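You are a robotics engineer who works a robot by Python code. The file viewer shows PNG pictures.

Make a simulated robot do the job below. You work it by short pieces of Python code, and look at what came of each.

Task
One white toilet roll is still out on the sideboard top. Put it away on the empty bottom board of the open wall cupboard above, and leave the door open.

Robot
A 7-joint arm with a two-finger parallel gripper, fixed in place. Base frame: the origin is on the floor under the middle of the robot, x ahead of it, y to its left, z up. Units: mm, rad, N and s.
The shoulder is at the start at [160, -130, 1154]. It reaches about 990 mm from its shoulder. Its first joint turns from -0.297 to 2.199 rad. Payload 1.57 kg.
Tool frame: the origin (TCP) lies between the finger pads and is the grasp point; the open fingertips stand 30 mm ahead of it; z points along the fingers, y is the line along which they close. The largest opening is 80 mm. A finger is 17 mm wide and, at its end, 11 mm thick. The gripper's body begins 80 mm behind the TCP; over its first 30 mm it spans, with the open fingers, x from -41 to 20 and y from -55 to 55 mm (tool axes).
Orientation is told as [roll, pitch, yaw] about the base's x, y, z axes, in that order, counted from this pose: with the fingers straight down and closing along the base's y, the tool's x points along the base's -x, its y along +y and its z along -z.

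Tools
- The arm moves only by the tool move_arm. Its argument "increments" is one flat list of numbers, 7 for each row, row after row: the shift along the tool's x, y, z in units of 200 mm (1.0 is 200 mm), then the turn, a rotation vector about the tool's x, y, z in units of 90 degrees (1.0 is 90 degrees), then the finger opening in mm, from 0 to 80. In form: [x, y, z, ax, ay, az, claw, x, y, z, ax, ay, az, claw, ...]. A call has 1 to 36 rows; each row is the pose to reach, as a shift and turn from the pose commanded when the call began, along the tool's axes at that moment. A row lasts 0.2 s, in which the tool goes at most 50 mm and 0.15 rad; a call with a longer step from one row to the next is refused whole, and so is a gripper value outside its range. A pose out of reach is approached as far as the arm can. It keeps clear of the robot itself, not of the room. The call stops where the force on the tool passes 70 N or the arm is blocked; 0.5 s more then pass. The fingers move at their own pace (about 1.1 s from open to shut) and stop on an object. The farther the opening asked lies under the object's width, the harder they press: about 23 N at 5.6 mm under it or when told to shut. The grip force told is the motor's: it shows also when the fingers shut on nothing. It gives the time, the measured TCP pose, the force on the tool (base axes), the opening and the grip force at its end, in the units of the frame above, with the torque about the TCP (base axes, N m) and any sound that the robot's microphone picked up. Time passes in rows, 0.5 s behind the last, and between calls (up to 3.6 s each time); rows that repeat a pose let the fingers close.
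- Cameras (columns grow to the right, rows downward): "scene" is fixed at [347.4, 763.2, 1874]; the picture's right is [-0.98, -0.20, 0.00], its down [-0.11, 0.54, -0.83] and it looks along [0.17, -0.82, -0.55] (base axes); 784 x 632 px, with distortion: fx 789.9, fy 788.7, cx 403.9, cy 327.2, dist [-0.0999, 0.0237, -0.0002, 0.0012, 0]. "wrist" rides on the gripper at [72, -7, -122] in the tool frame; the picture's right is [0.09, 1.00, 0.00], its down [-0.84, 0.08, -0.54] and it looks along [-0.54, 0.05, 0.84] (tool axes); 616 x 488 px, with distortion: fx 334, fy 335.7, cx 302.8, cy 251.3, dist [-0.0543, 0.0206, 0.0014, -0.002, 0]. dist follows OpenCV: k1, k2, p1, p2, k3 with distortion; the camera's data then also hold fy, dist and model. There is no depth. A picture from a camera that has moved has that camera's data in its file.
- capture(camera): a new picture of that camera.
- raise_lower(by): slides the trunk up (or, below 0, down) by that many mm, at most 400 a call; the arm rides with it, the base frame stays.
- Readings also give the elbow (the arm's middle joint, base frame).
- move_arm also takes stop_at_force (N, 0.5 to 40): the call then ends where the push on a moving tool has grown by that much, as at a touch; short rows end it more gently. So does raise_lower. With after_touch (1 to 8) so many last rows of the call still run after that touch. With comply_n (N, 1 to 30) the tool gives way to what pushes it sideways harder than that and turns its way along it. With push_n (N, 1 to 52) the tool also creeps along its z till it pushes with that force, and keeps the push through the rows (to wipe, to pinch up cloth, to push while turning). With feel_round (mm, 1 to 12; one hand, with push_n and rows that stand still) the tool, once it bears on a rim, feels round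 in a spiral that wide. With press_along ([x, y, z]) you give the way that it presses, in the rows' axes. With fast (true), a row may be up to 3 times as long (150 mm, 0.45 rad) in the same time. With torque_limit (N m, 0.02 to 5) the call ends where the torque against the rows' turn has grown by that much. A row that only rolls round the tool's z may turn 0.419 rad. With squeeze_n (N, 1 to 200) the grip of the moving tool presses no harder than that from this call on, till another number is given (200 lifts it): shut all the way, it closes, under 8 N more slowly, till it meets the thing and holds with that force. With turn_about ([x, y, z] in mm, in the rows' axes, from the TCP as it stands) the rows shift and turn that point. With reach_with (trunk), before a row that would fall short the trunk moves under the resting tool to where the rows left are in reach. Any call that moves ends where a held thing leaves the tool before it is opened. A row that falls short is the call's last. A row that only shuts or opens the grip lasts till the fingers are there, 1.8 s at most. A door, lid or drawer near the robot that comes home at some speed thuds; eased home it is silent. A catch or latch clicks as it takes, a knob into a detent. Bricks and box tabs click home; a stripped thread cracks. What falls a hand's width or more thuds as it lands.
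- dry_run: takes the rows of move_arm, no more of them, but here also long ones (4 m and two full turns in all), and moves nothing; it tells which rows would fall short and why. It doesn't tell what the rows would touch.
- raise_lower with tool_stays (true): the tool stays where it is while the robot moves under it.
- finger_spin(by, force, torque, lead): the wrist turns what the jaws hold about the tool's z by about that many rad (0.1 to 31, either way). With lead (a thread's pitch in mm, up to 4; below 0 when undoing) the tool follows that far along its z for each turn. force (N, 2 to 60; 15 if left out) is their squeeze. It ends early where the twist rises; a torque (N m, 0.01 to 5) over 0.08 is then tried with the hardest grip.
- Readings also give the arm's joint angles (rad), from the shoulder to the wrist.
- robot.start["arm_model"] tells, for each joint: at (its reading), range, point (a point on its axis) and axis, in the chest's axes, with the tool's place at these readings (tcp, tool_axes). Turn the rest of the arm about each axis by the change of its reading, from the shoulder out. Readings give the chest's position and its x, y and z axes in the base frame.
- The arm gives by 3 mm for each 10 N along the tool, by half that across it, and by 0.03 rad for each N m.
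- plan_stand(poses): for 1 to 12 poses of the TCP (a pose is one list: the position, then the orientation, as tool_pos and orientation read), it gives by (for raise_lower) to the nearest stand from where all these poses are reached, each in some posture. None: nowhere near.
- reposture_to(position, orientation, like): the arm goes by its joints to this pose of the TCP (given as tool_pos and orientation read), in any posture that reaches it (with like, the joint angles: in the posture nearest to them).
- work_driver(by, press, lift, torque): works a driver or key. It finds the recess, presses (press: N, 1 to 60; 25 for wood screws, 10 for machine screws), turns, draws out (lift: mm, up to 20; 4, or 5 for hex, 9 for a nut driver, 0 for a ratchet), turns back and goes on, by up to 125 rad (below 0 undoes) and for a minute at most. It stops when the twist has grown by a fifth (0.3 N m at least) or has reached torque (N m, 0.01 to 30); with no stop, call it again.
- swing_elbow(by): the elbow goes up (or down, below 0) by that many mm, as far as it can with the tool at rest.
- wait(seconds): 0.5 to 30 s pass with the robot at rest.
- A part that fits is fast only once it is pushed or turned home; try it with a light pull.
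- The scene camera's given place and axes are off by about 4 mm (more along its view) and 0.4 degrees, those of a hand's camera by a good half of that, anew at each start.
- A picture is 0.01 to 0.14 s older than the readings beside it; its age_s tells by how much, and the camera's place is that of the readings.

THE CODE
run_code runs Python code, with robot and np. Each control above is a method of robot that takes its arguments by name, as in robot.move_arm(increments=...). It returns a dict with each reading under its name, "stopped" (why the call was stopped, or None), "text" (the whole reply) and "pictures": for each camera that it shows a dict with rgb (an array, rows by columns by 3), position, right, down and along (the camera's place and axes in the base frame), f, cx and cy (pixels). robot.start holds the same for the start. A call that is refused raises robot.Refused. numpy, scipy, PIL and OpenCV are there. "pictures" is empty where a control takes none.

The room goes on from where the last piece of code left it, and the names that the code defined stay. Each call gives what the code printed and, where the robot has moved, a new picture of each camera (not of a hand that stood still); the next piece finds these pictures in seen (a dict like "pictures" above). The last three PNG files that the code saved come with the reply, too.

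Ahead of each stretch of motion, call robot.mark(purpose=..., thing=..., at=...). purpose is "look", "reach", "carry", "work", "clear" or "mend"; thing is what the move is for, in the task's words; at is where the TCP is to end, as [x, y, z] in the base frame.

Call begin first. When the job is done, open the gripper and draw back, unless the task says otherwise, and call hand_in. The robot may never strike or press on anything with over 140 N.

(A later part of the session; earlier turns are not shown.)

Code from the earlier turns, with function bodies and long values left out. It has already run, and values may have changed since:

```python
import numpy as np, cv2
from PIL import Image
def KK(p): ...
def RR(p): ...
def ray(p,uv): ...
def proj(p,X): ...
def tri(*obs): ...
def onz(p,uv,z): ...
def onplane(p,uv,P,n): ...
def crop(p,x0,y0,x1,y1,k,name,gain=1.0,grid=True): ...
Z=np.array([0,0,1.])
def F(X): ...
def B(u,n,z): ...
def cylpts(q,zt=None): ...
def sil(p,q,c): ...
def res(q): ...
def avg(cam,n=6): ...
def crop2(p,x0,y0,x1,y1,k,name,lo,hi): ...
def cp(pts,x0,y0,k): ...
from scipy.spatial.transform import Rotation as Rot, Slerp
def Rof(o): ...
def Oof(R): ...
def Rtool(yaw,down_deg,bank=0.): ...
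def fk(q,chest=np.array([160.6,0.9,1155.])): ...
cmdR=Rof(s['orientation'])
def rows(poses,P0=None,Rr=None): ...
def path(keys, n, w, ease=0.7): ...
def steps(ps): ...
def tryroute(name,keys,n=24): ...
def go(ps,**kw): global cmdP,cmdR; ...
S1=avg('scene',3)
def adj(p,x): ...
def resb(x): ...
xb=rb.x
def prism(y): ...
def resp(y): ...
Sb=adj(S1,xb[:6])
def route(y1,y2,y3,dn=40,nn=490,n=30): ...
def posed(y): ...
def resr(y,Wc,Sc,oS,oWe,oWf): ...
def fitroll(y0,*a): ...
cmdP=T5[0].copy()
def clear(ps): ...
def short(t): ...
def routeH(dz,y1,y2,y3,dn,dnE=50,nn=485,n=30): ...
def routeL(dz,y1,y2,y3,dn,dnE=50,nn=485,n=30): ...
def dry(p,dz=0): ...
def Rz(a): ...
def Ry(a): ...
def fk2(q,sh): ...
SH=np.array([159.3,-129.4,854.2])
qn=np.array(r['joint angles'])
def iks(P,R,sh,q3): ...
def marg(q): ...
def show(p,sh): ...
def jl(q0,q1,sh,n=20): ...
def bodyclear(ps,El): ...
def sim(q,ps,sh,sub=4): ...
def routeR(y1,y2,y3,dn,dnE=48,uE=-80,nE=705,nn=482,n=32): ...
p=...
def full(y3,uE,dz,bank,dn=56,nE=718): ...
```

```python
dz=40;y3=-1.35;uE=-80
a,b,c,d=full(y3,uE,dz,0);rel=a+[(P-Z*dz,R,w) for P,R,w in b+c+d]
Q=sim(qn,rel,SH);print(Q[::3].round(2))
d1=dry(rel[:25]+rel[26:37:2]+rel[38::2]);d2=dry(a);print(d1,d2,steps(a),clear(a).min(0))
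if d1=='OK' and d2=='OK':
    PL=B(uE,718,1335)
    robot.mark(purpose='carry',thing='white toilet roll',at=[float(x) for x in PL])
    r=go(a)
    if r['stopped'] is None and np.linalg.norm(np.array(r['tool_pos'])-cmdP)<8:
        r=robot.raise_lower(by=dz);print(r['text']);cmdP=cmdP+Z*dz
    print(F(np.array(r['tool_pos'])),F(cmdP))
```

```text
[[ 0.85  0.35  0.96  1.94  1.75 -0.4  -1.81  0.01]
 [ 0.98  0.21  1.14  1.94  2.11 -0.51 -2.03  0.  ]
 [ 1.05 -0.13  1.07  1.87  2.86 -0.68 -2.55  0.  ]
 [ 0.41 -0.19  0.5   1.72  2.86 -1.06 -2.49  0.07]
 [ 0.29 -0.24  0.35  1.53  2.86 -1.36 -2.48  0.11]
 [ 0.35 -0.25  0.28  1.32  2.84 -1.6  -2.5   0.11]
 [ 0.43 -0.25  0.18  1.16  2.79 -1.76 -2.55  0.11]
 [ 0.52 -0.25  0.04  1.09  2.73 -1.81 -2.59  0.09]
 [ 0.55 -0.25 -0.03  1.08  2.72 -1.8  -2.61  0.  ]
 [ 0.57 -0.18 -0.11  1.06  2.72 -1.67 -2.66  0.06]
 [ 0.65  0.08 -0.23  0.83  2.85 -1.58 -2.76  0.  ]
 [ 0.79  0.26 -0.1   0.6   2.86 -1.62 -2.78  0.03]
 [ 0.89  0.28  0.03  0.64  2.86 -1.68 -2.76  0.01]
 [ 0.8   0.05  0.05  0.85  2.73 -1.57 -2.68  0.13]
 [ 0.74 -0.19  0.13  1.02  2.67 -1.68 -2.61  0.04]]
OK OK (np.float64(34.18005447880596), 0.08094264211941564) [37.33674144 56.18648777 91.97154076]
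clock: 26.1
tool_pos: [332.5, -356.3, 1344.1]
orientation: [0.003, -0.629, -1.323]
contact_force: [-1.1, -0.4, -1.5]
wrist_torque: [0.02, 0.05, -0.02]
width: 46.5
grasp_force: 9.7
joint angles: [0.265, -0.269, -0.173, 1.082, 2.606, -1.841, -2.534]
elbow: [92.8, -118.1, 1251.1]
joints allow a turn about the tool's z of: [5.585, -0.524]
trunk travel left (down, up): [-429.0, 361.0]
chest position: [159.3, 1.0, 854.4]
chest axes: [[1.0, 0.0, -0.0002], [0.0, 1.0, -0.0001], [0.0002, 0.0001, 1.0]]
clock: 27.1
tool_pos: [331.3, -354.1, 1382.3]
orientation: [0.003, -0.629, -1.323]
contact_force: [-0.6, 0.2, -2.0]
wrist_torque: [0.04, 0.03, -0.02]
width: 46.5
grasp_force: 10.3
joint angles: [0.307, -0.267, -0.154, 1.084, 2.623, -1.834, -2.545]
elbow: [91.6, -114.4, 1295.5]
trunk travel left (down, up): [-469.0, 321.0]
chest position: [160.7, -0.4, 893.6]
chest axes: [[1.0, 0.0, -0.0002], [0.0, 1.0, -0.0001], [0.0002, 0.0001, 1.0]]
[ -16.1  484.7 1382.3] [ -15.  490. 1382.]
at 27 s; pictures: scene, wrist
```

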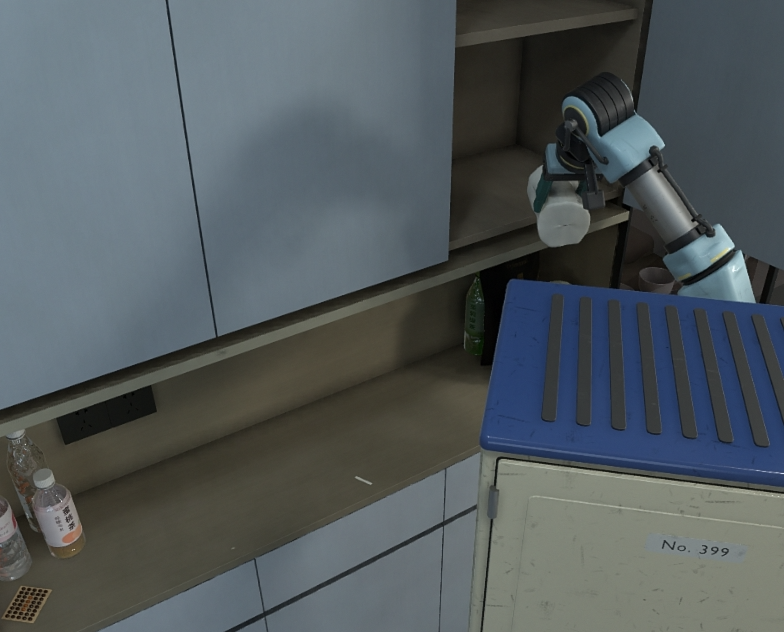

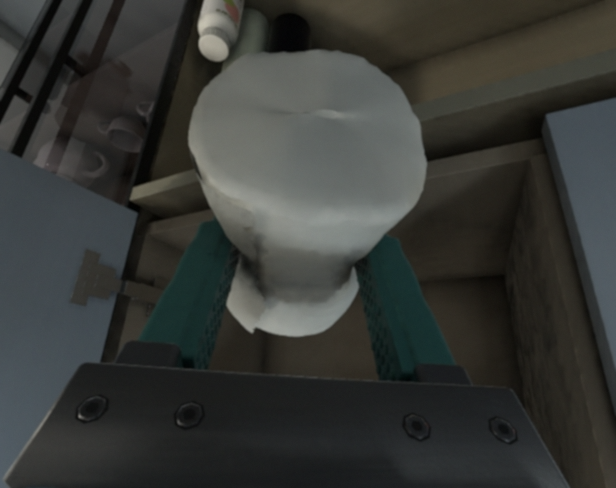

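```python
cmdP=np.array(r['tool_pos']); qn=np.array(r['joint angles']); SH=SH+Z*40
W6=adj(avg('wrist',4),xb[6:12]); S6=adj(avg('scene',2),xb[:6])
crop2(W6,100,150,300,380,5,'a.png',5,120); crop2(W6,400,60,616,330,4,'b.png',5,120); crop2(S6,500,50,720,280,4,'c.png',5,180)
for k,(a_,b_) in {'door corner':((448,260),(545.5,114)),'ledge top r':((628,211),(131,200)),'board r':((613,190.5),(149,234)),'hinge':((650.5,150),(71,302))}.items():
    X,e=tri((Sb,a_),(W6,b_));print(k,F(X),e)
for z in (1279,1283):
    print(z,[F(onz(W6,uv,z)) for uv in ((430,177),(532,157),(505,275),(149,234))],F(onz(Sb,(470,235.5),z)))
```

```text
door corner [ 108.3  593.9 1263.2] [0.4, 0.4]
ledge top r [-307.9  589.7 1244.4] [0.3, 0.3]
board r [-251.   584.4 1301.2] [0.6, 0.6]
hinge [-294.3  550.7 1380. ] [1.1, 1.1]
1279 [array([  28.2,  619. , 1279. ]), array([ 100.2,  619.1, 1279. ]), array([  99.6,  915.6, 1279. ]), array([-297.6,  617.6, 1279. ])] [  45.8  618.2 1279. ]
1283 [array([  28.6,  612.8, 1283. ]), array([  98.7,  612.9, 1283. ]), array([  98.2,  901.9, 1283. ]), array([-289. ,  611.4, 1283. ])] [  50.8  612.  1283. ]
at 27 s; pictures: a.png, b.png, c.png
```

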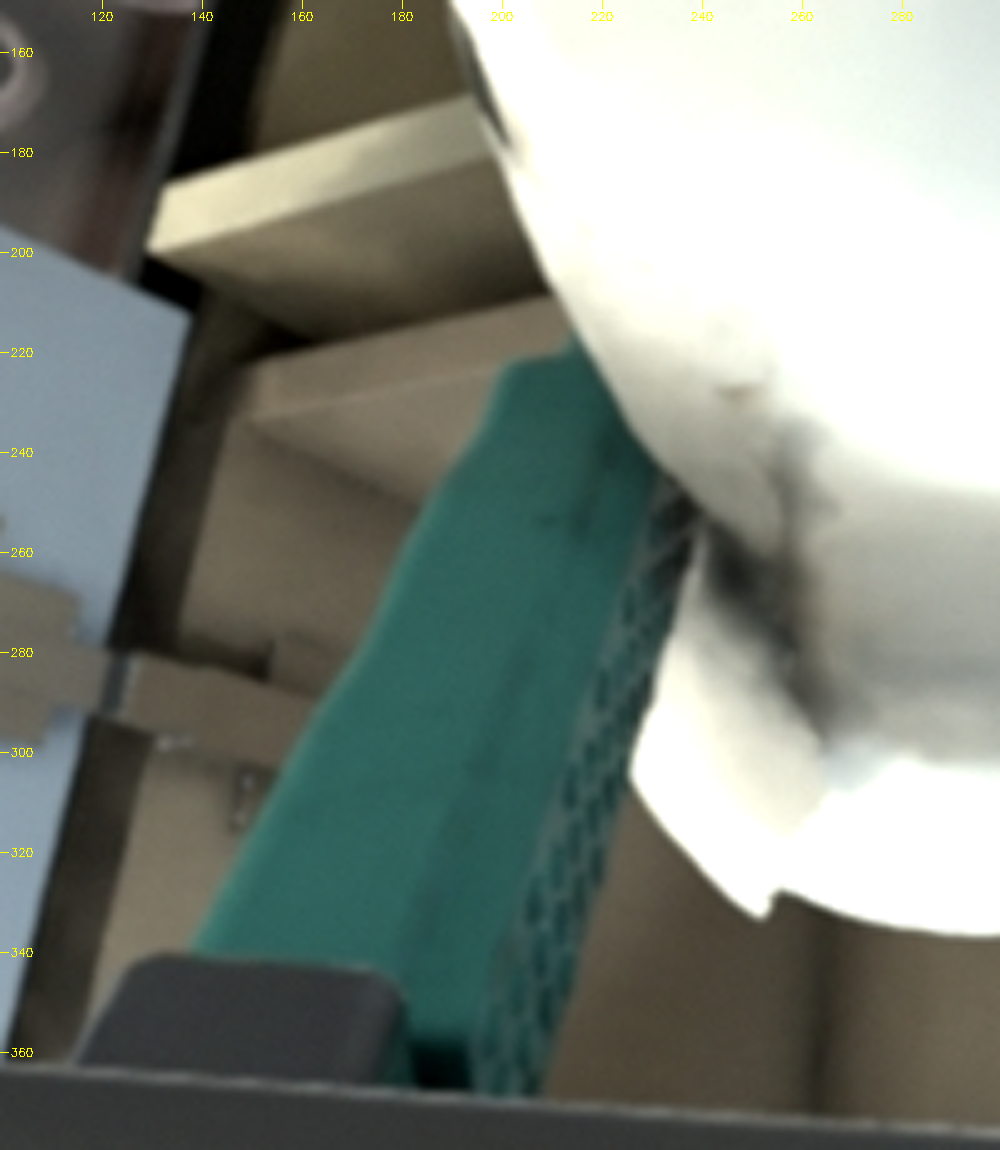

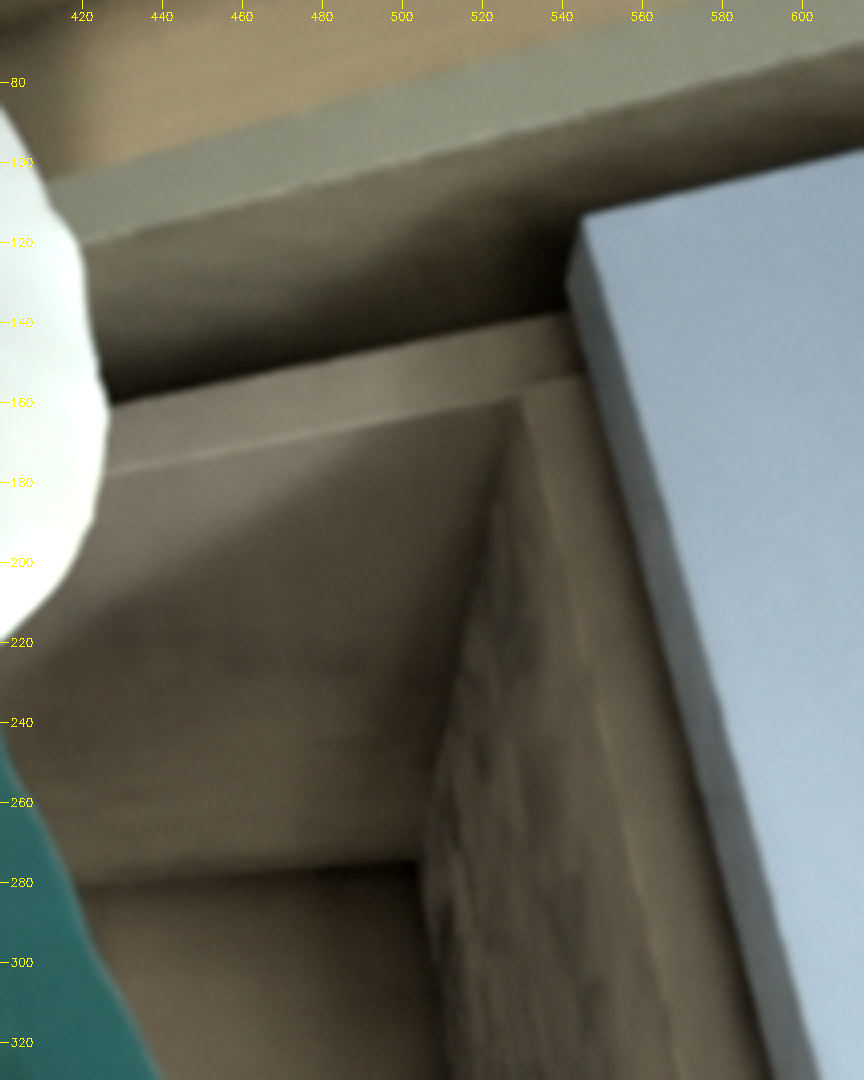

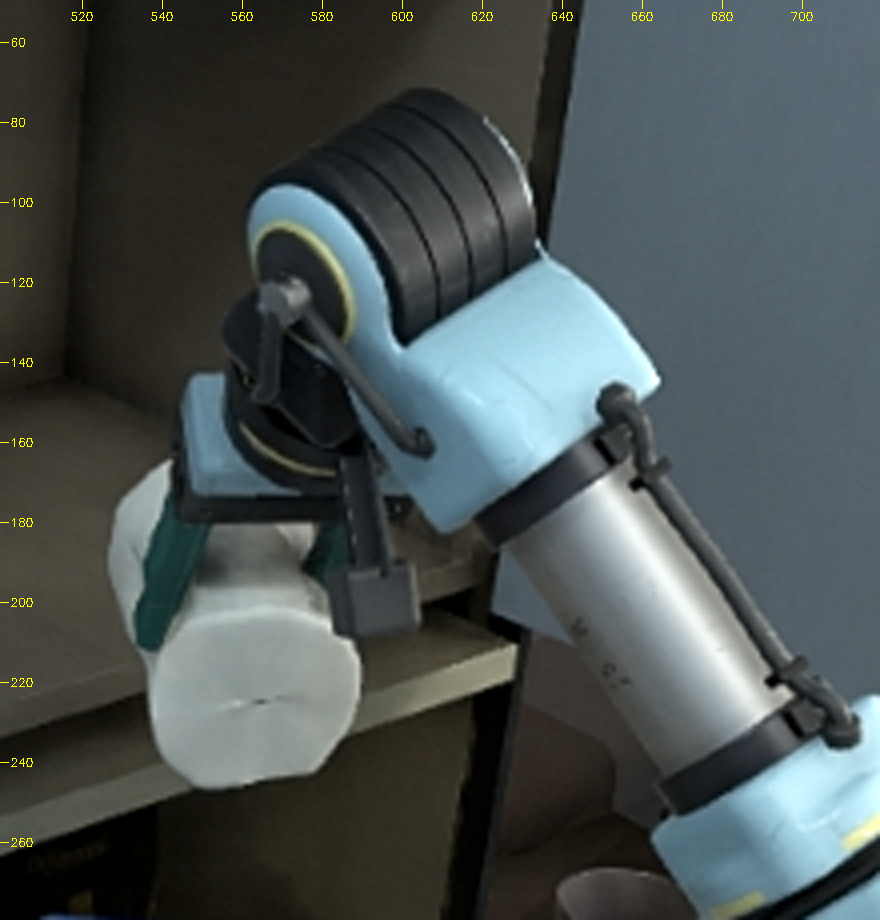

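```python
nE=722
b=path([(cmdP,cmdR),(B(uE+22,600,1378),Rtool(y3,50)),(B(uE+1,nE-25,1366),Rtool(y3,49)),(B(uE,nE,1355),Rtool(y3,52))],11,44)
c=path([b[-1][:2],(B(uE,nE,1340),Rtool(y3,58)),(B(uE,nE,1329),Rtool(y3,59))],6,44)
d=path([c[-1][:2],(c[-1][0]+B(20,-45,45),Rtool(y3,46)),(B(-10,520,1405),Rtool(y3,46))],7,80)
print(sim(qn,b+c+d,SH)[::2].round(2)); print(clear(b+c).round().T)
d1=dry(b+c+d);print(d1,steps(b))
if d1=='OK':
    robot.mark(purpose='carry',thing='white toilet roll',at=[float(x) for x in B(uE,nE,1334)])
    r=go(b);print(F(np.array(r['tool_pos'])))
    if r['stopped'] is None and np.linalg.norm(np.array(r['tool_pos'])-cmdP)<9 and np.linalg.norm(r['contact_force'])<4:
        r=go(c,stop_at_force=3);print(F(np.array(r['tool_pos'])))
```

```text
[[ 0.31 -0.26 -0.16  1.08  2.62 -1.83 -2.55  0.  ]
 [ 0.32 -0.21 -0.23  1.06  2.64 -1.75 -2.59  0.04]
 [ 0.35 -0.09 -0.35  0.98  2.72 -1.64 -2.67  0.  ]
 [ 0.52  0.07 -0.37  0.84  2.86 -1.58 -2.76  0.06]
 [ 0.78  0.22 -0.1   0.67  2.86 -1.6  -2.77  0.01]
 [ 0.83  0.31 -0.04  0.53  2.86 -1.69 -2.78  0.04]
 [ 0.86  0.37 -0.01  0.43  2.86 -1.77 -2.79  0.12]
 [ 0.89  0.42  0.04  0.35  2.86 -1.86 -2.8   0.02]
 [ 0.9   0.36  0.06  0.49  2.86 -1.79 -2.77  0.02]
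 [ 0.86  0.19  0.06  0.73  2.8  -1.6  -2.72  0.  ]
 [ 0.79 -0.03  0.09  0.9   2.71 -1.61 -2.66  0.14]
 [ 0.77 -0.19  0.14  1.02  2.68 -1.68 -2.61  0.05]]
[[ 77.  69.  58.  53.  53.  35.  27.  22.  16.  11.  10.  10.   9.   6.   0.   0.   0.]
 [103. 100.  86.  71.  67.  65.  62.  57.  52.  45.  43.  42.  41.  36.  26.  18.  16.]
 [177. 167. 150. 126. 103.  74.  47.  26.  16.  12.  12.  11.   9.   9.  13.  20.  22.]]
OK (np.float64(34.032618854229476), 0.03231027855738221)
clock: 30.0
tool_pos: [455.6, -569.6, 1356.9]
orientation: [-0.003, -0.663, -1.35]
contact_force: [0.9, 0.8, -0.8]
wrist_torque: [0.01, 0.03, 0.0]
width: 46.5
grasp_force: 10.2
joint angles: [0.874, 0.326, 0.052, 0.503, 2.81, -1.709, -2.772]
elbow: [266.1, -255.4, 1262.9]
joints allow a turn about the tool's z of: [5.76, -0.175]
trunk travel left (down, up): [-469.0, 321.0]
chest position: [160.8, -0.7, 894.0]
chest axes: [[1.0, 0.0, -0.0004], [0.0, 1.0, 0.0003], [0.0004, -0.0003, 1.0]]
[ -80.6  724.9 1356.9]
clock: 32.3
tool_pos: [455.2, -570.3, 1333.7]
orientation: [0.0, -0.54, -1.35]
contact_force: [-0.5, -1.3, 1.8]
wrist_torque: [0.02, -0.03, -0.01]
width: 46.3
grasp_force: 9.9
joint angles: [0.97, 0.408, 0.272, 0.394, 2.719, -1.855, -2.759]
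elbow: [280.3, -282.6, 1246.4]
joints allow a turn about the tool's z of: [5.76, -0.175]
trunk travel left (down, up): [-469.0, 321.0]
chest position: [160.8, -0.7, 893.4]
chest axes: [[1.0, 0.0, -0.0003], [0.0, 1.0, 0.0002], [0.0003, -0.0002, 1.0]]
stopped in row 6: the force on the tool changed by as much as was asked; the commanded pose now lies on the row's line, as far along as the tool got
[ -81.4  725.1 1333.7]
at 32 s; pictures: scene, wrist
```

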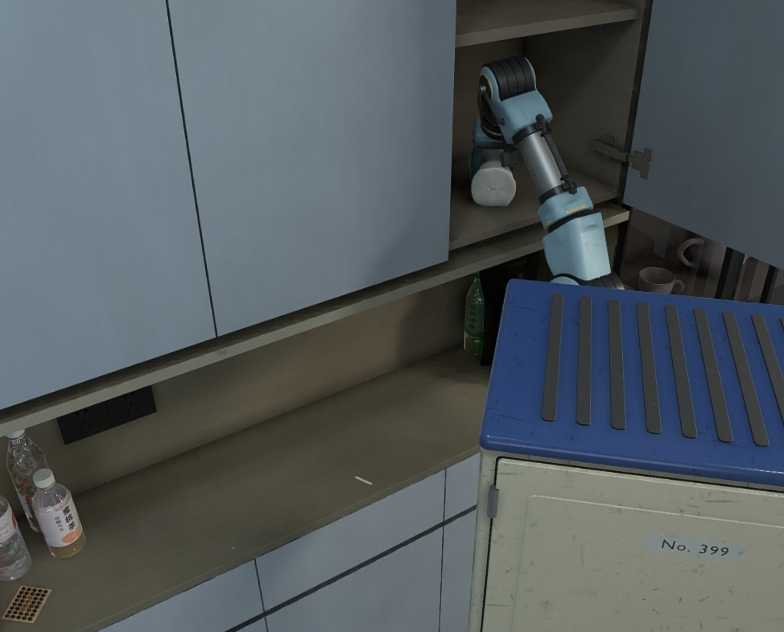

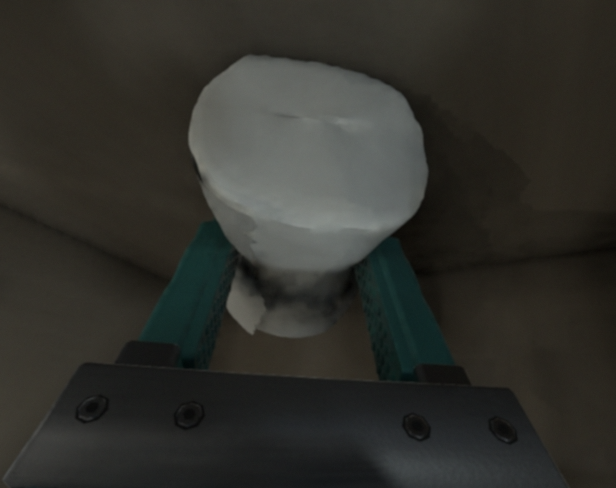

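```python
OUT=B(-15,500,1400)
robot.mark(purpose='clear',thing='white toilet roll',at=[float(x) for x in OUT])
r=go([(cmdP,cmdR,80)])
W7=adj(avg('wrist',3),xb[6:12]); S7=adj(avg('scene',2),xb[:6])
crop2(W7,120,20,490,380,3,'a.png',5,140); crop2(S7,440,30,600,250,5,'b.png',5,170)
```

```text
clock: 33.5
tool_pos: [455.6, -569.5, 1332.5]
orientation: [0.0, -0.543, -1.349]
contact_force: [0.2, -0.4, 0.0]
mean force: [-0.26, -0.27, 0.55]
wrist_torque: [0.01, 0.0, 0.0]
width: 80.1
grasp_force: 0.0
joint angles: [0.972, 0.407, 0.272, 0.4, 2.719, -1.852, -2.758]
elbow: [280.3, -282.6, 1246.4]
joints allow a turn about the tool's z of: [5.76, -0.175]
trunk travel left (down, up): [-469.0, 321.0]
chest position: [160.8, -0.7, 893.4]
chest axes: [[1.0, 0.0, -0.0004], [0.0, 1.0, 0.0002], [0.0004, -0.0002, 1.0]]
at 33 s; pictures: scene, wrist, a.png, b.png
```

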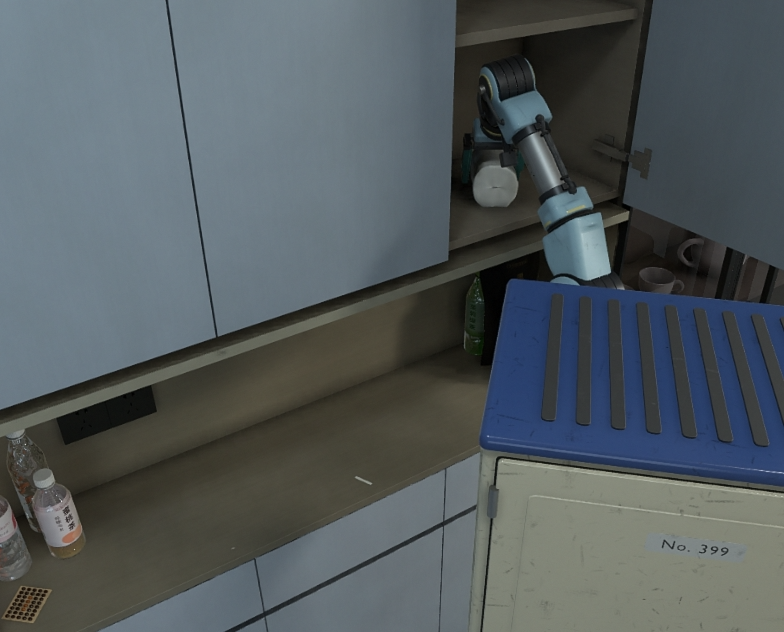

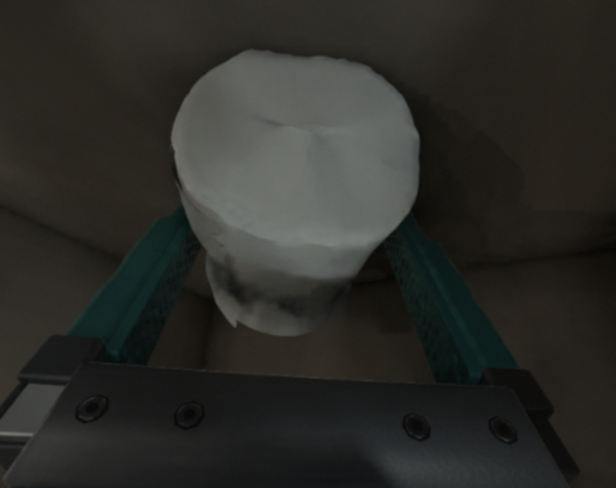

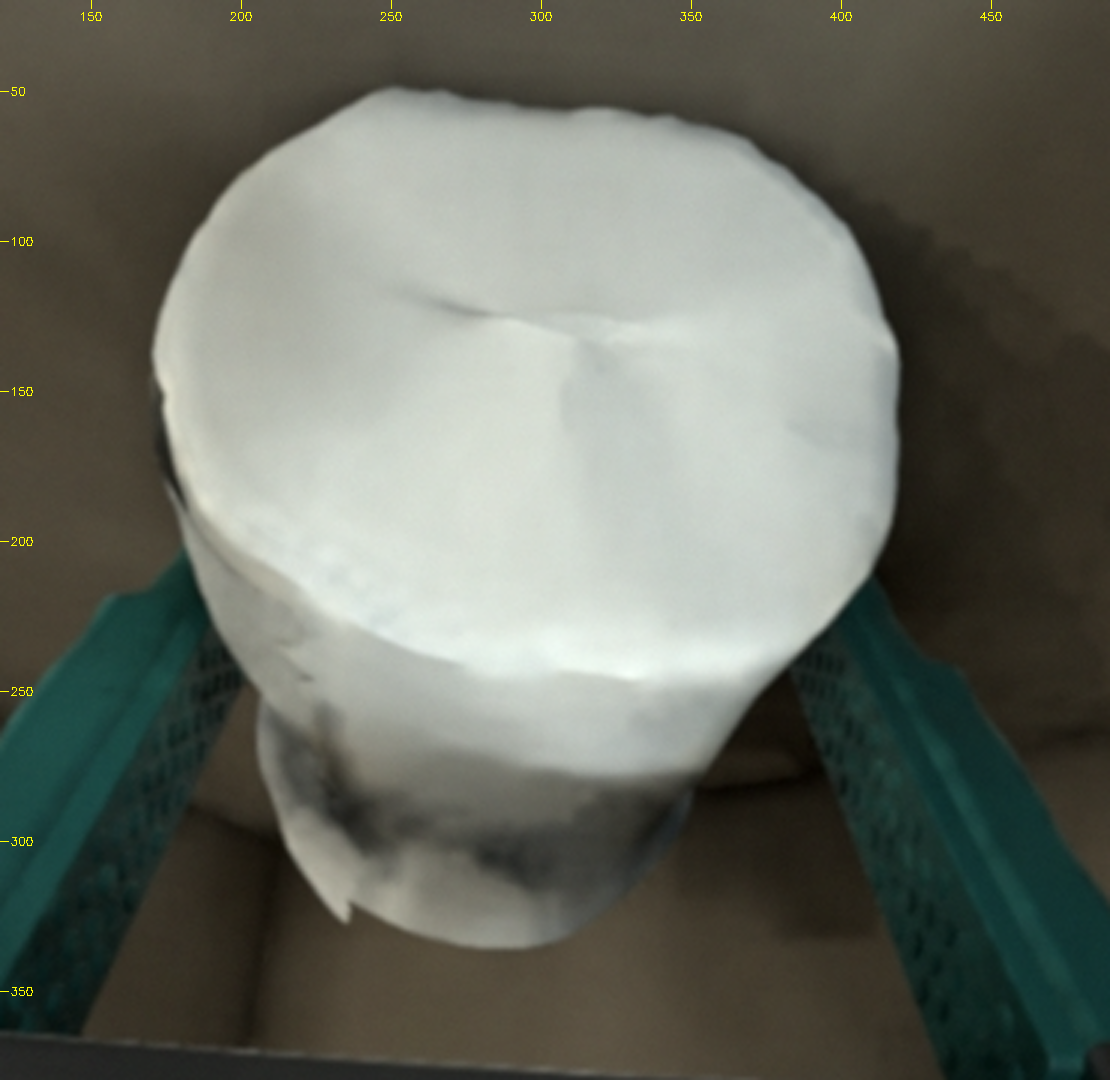

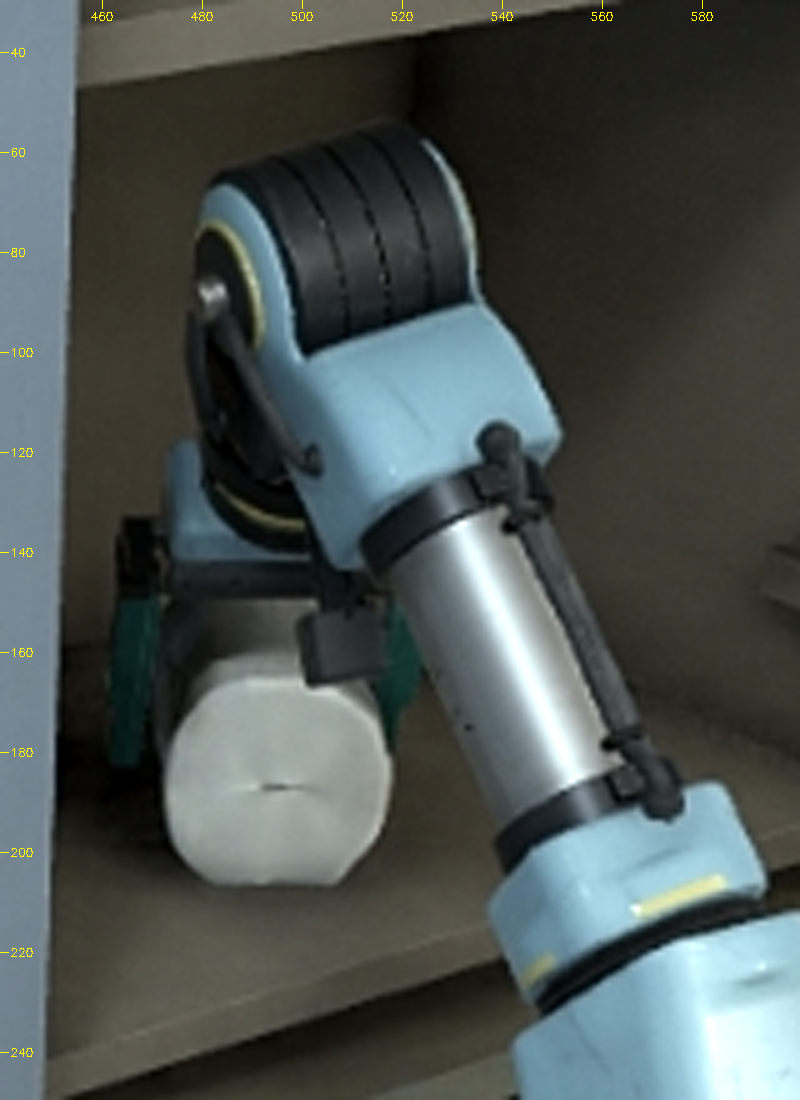

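```python
cmdP=np.array(r['tool_pos']); qn=np.array(r['joint angles'])
H=np.array([np.cos(y3),np.sin(y3),0]); Lf=np.cross(Z,H)
k1=cmdP-H*10+Z*22-Lf*2.5; k2=cmdP-H*28+Z*50-Lf*2.5; k3=cmdP-H*80+Z*68-Lf*2.5
OUT=B(10,505,1410)
d=path([(cmdP,cmdR),(k1,Rtool(y3,51)),(k2,Rtool(y3,43))],6,80)
def lin(A,RA,Bp,RB,ts): 
    sl=Slerp([0,1],Rot.from_matrix([RA,RB])); return [(A+(Bp-A)*t,sl(t).as_matrix(),80) for t in ts]
dense=path([(cmdP,cmdR),(k1,Rtool(y3,51)),(k2,Rtool(y3,43)),(k3,Rtool(y3,42)),(OUT,Rtool(y3,46))],400,80)
Ls=np.cumsum(np.linalg.norm(np.diff([cmdP]+[p[0] for p in dense],axis=0),axis=1))
v=np.array([4,8,11,13,15,18,24,32,38,38,32,20,8.]); tt=np.cumsum(v)/v.sum()*Ls[-1]
d=[dense[min(399,np.searchsorted(Ls,t))] for t in tt]
print(clear(d).round().T[1:],steps(d),sim(qn,d,SH)[-1].round(2)); d1=dry(d); print(d1)
if d1=='OK':
    robot.mark(purpose='clear',thing='white toilet roll',at=[float(x) for x in OUT])
    r=go(d)
    W8=adj(avg('wrist',3),xb[6:12]); S8=adj(avg('scene',2),xb[:6])
    crop2(W8,0,0,616,400,2,'a.png',5,150); crop2(S8,440,30,660,280,4,'b.png',5,170)
```

```text
[[ 24.  31.  42.  56.  68.  59.  45.  33.  39.  50.  60.  69.  72.]
 [ 18.  17.  16.  20.  26.  31.  40.  57.  86. 119. 148. 167. 173.]] (np.float64(39.654307959669055), 0.07118600039011629) [ 0.92 -0.23  0.3   1.02  2.72 -1.72 -2.6   0.  ]
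OK
clock: 36.4
tool_pos: [362.9, -347.5, 1407.8]
orientation: [0.003, -0.77, -1.352]
contact_force: [0.5, 0.5, 0.9]
wrist_torque: [0.04, 0.01, -0.04]
width: 80.1
grasp_force: 0.1
joint angles: [0.745, -0.234, 0.201, 1.037, 2.651, -1.733, -2.559]
elbow: [120.6, -83.8, 1294.9]
joints allow a turn about the tool's z of: [5.585, -0.524]
trunk travel left (down, up): [-469.0, 321.0]
chest position: [160.7, -0.4, 893.5]
chest axes: [[1.0, 0.0, -0.0002], [0.0, 1.0, -0.0002], [0.0002, 0.0002, 1.0]]
at 36 s; pictures: scene, wrist, a.png, b.png
```

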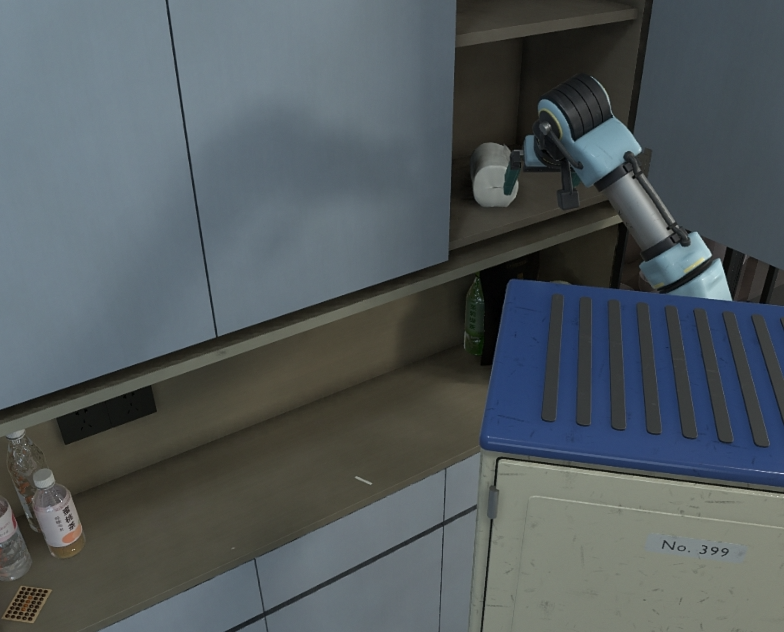

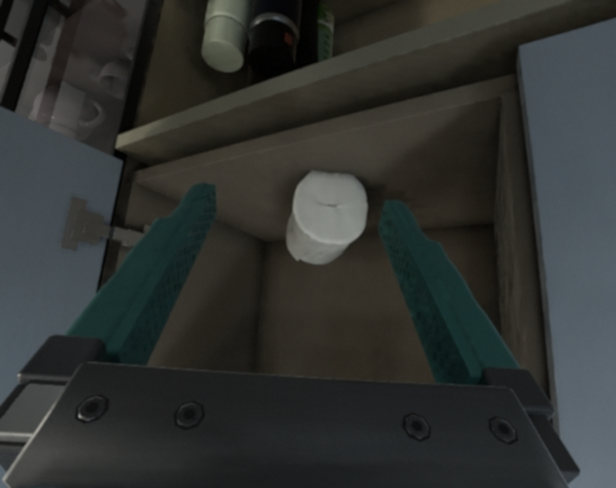

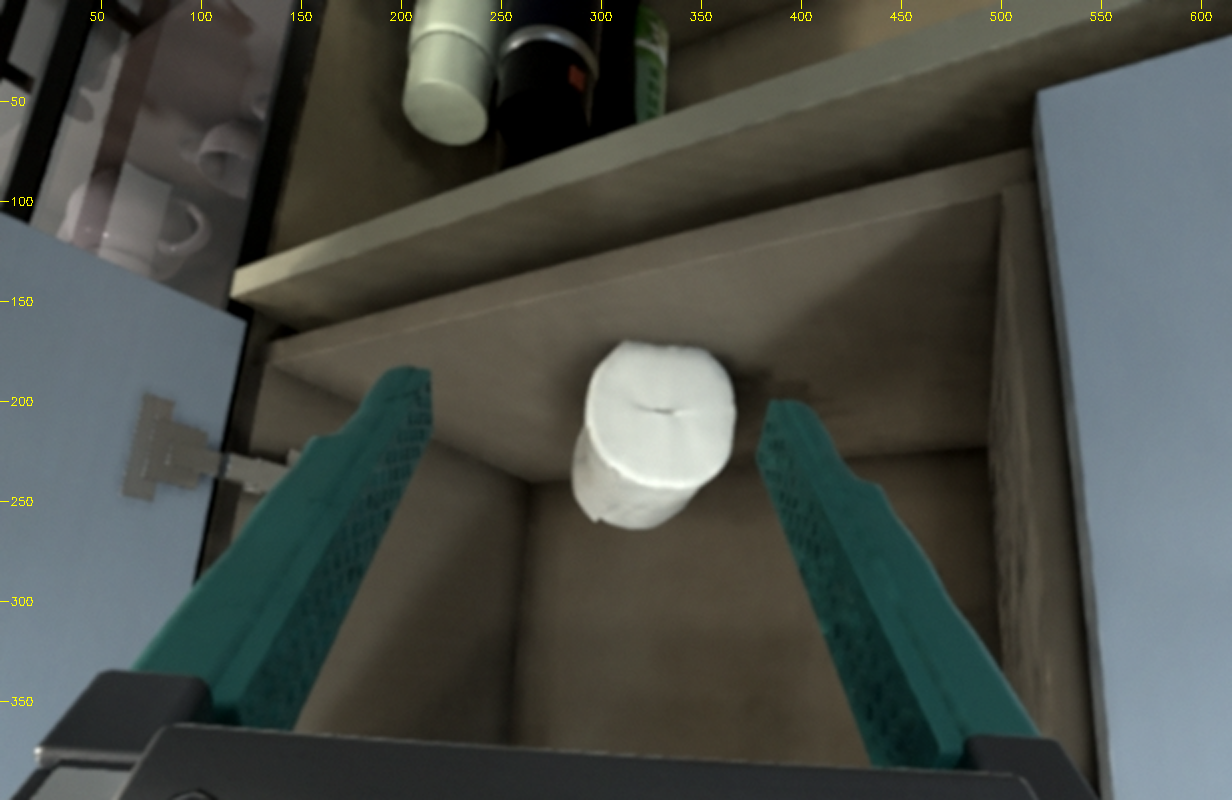

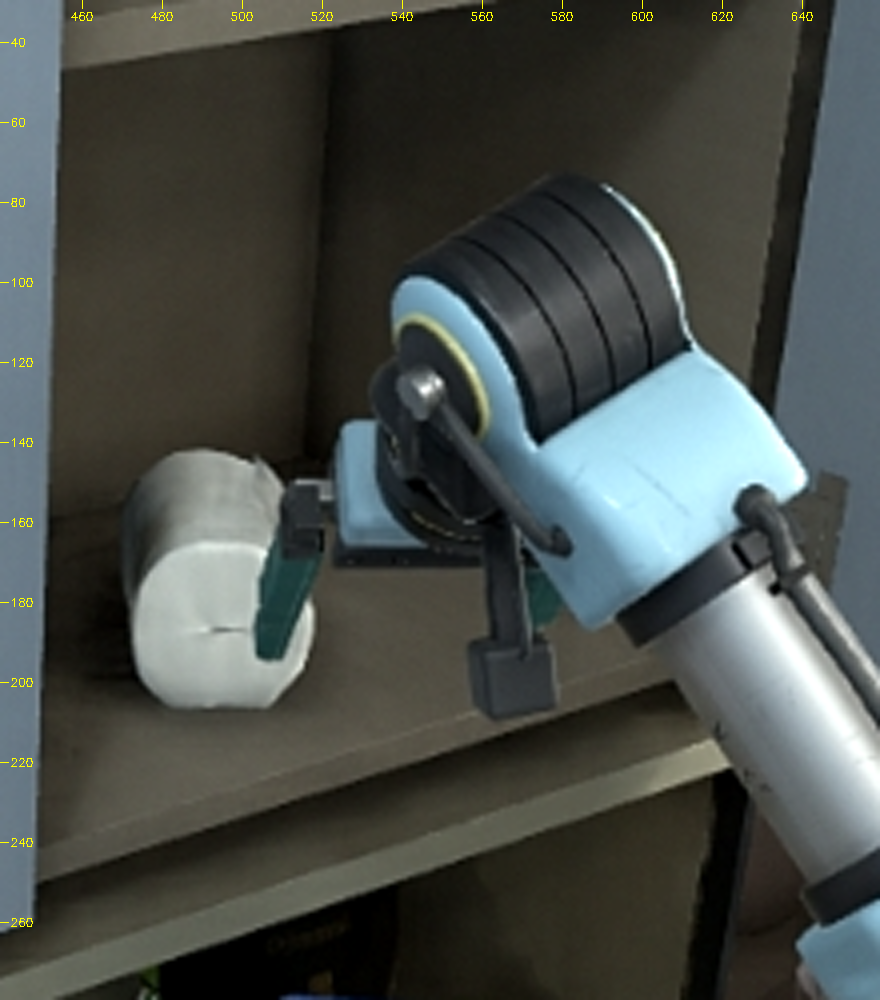

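```python
print('near bottom edge',F(onz(W8,(311,170.5),1282)),F(onz(W8,(351,174),1282)),'board front',F(onz(W8,(320,134),1282)))
W9=avg('wrist',3); print(np.abs(cv2.GaussianBlur(W9['rgb']-W8['rgb'],(0,0),1.5)).max())
S9=avg('scene',2)
Image.fromarray(np.clip(np.abs(S9['rgb']-S1['rgb'])*4,0,255).astype(np.uint8)).save('a.png')
```

```text
near bottom edge [ -77.1  670.5 1282. ] [ -40.7  693.  1282. ] board front [ -39.2  612.9 1282. ]
1.7401278543029295
at 36 s; pictures: a.png
```

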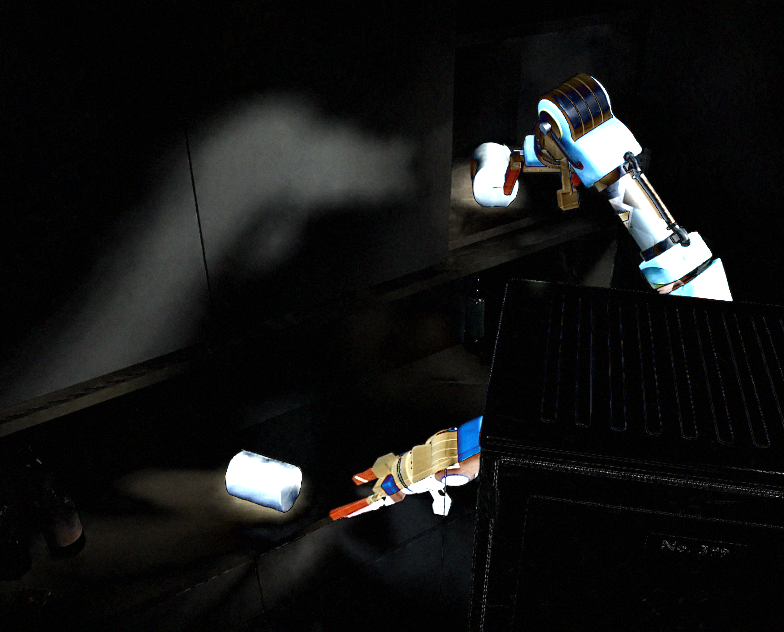

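Request:
hand_in()

```text
Handed in.
```

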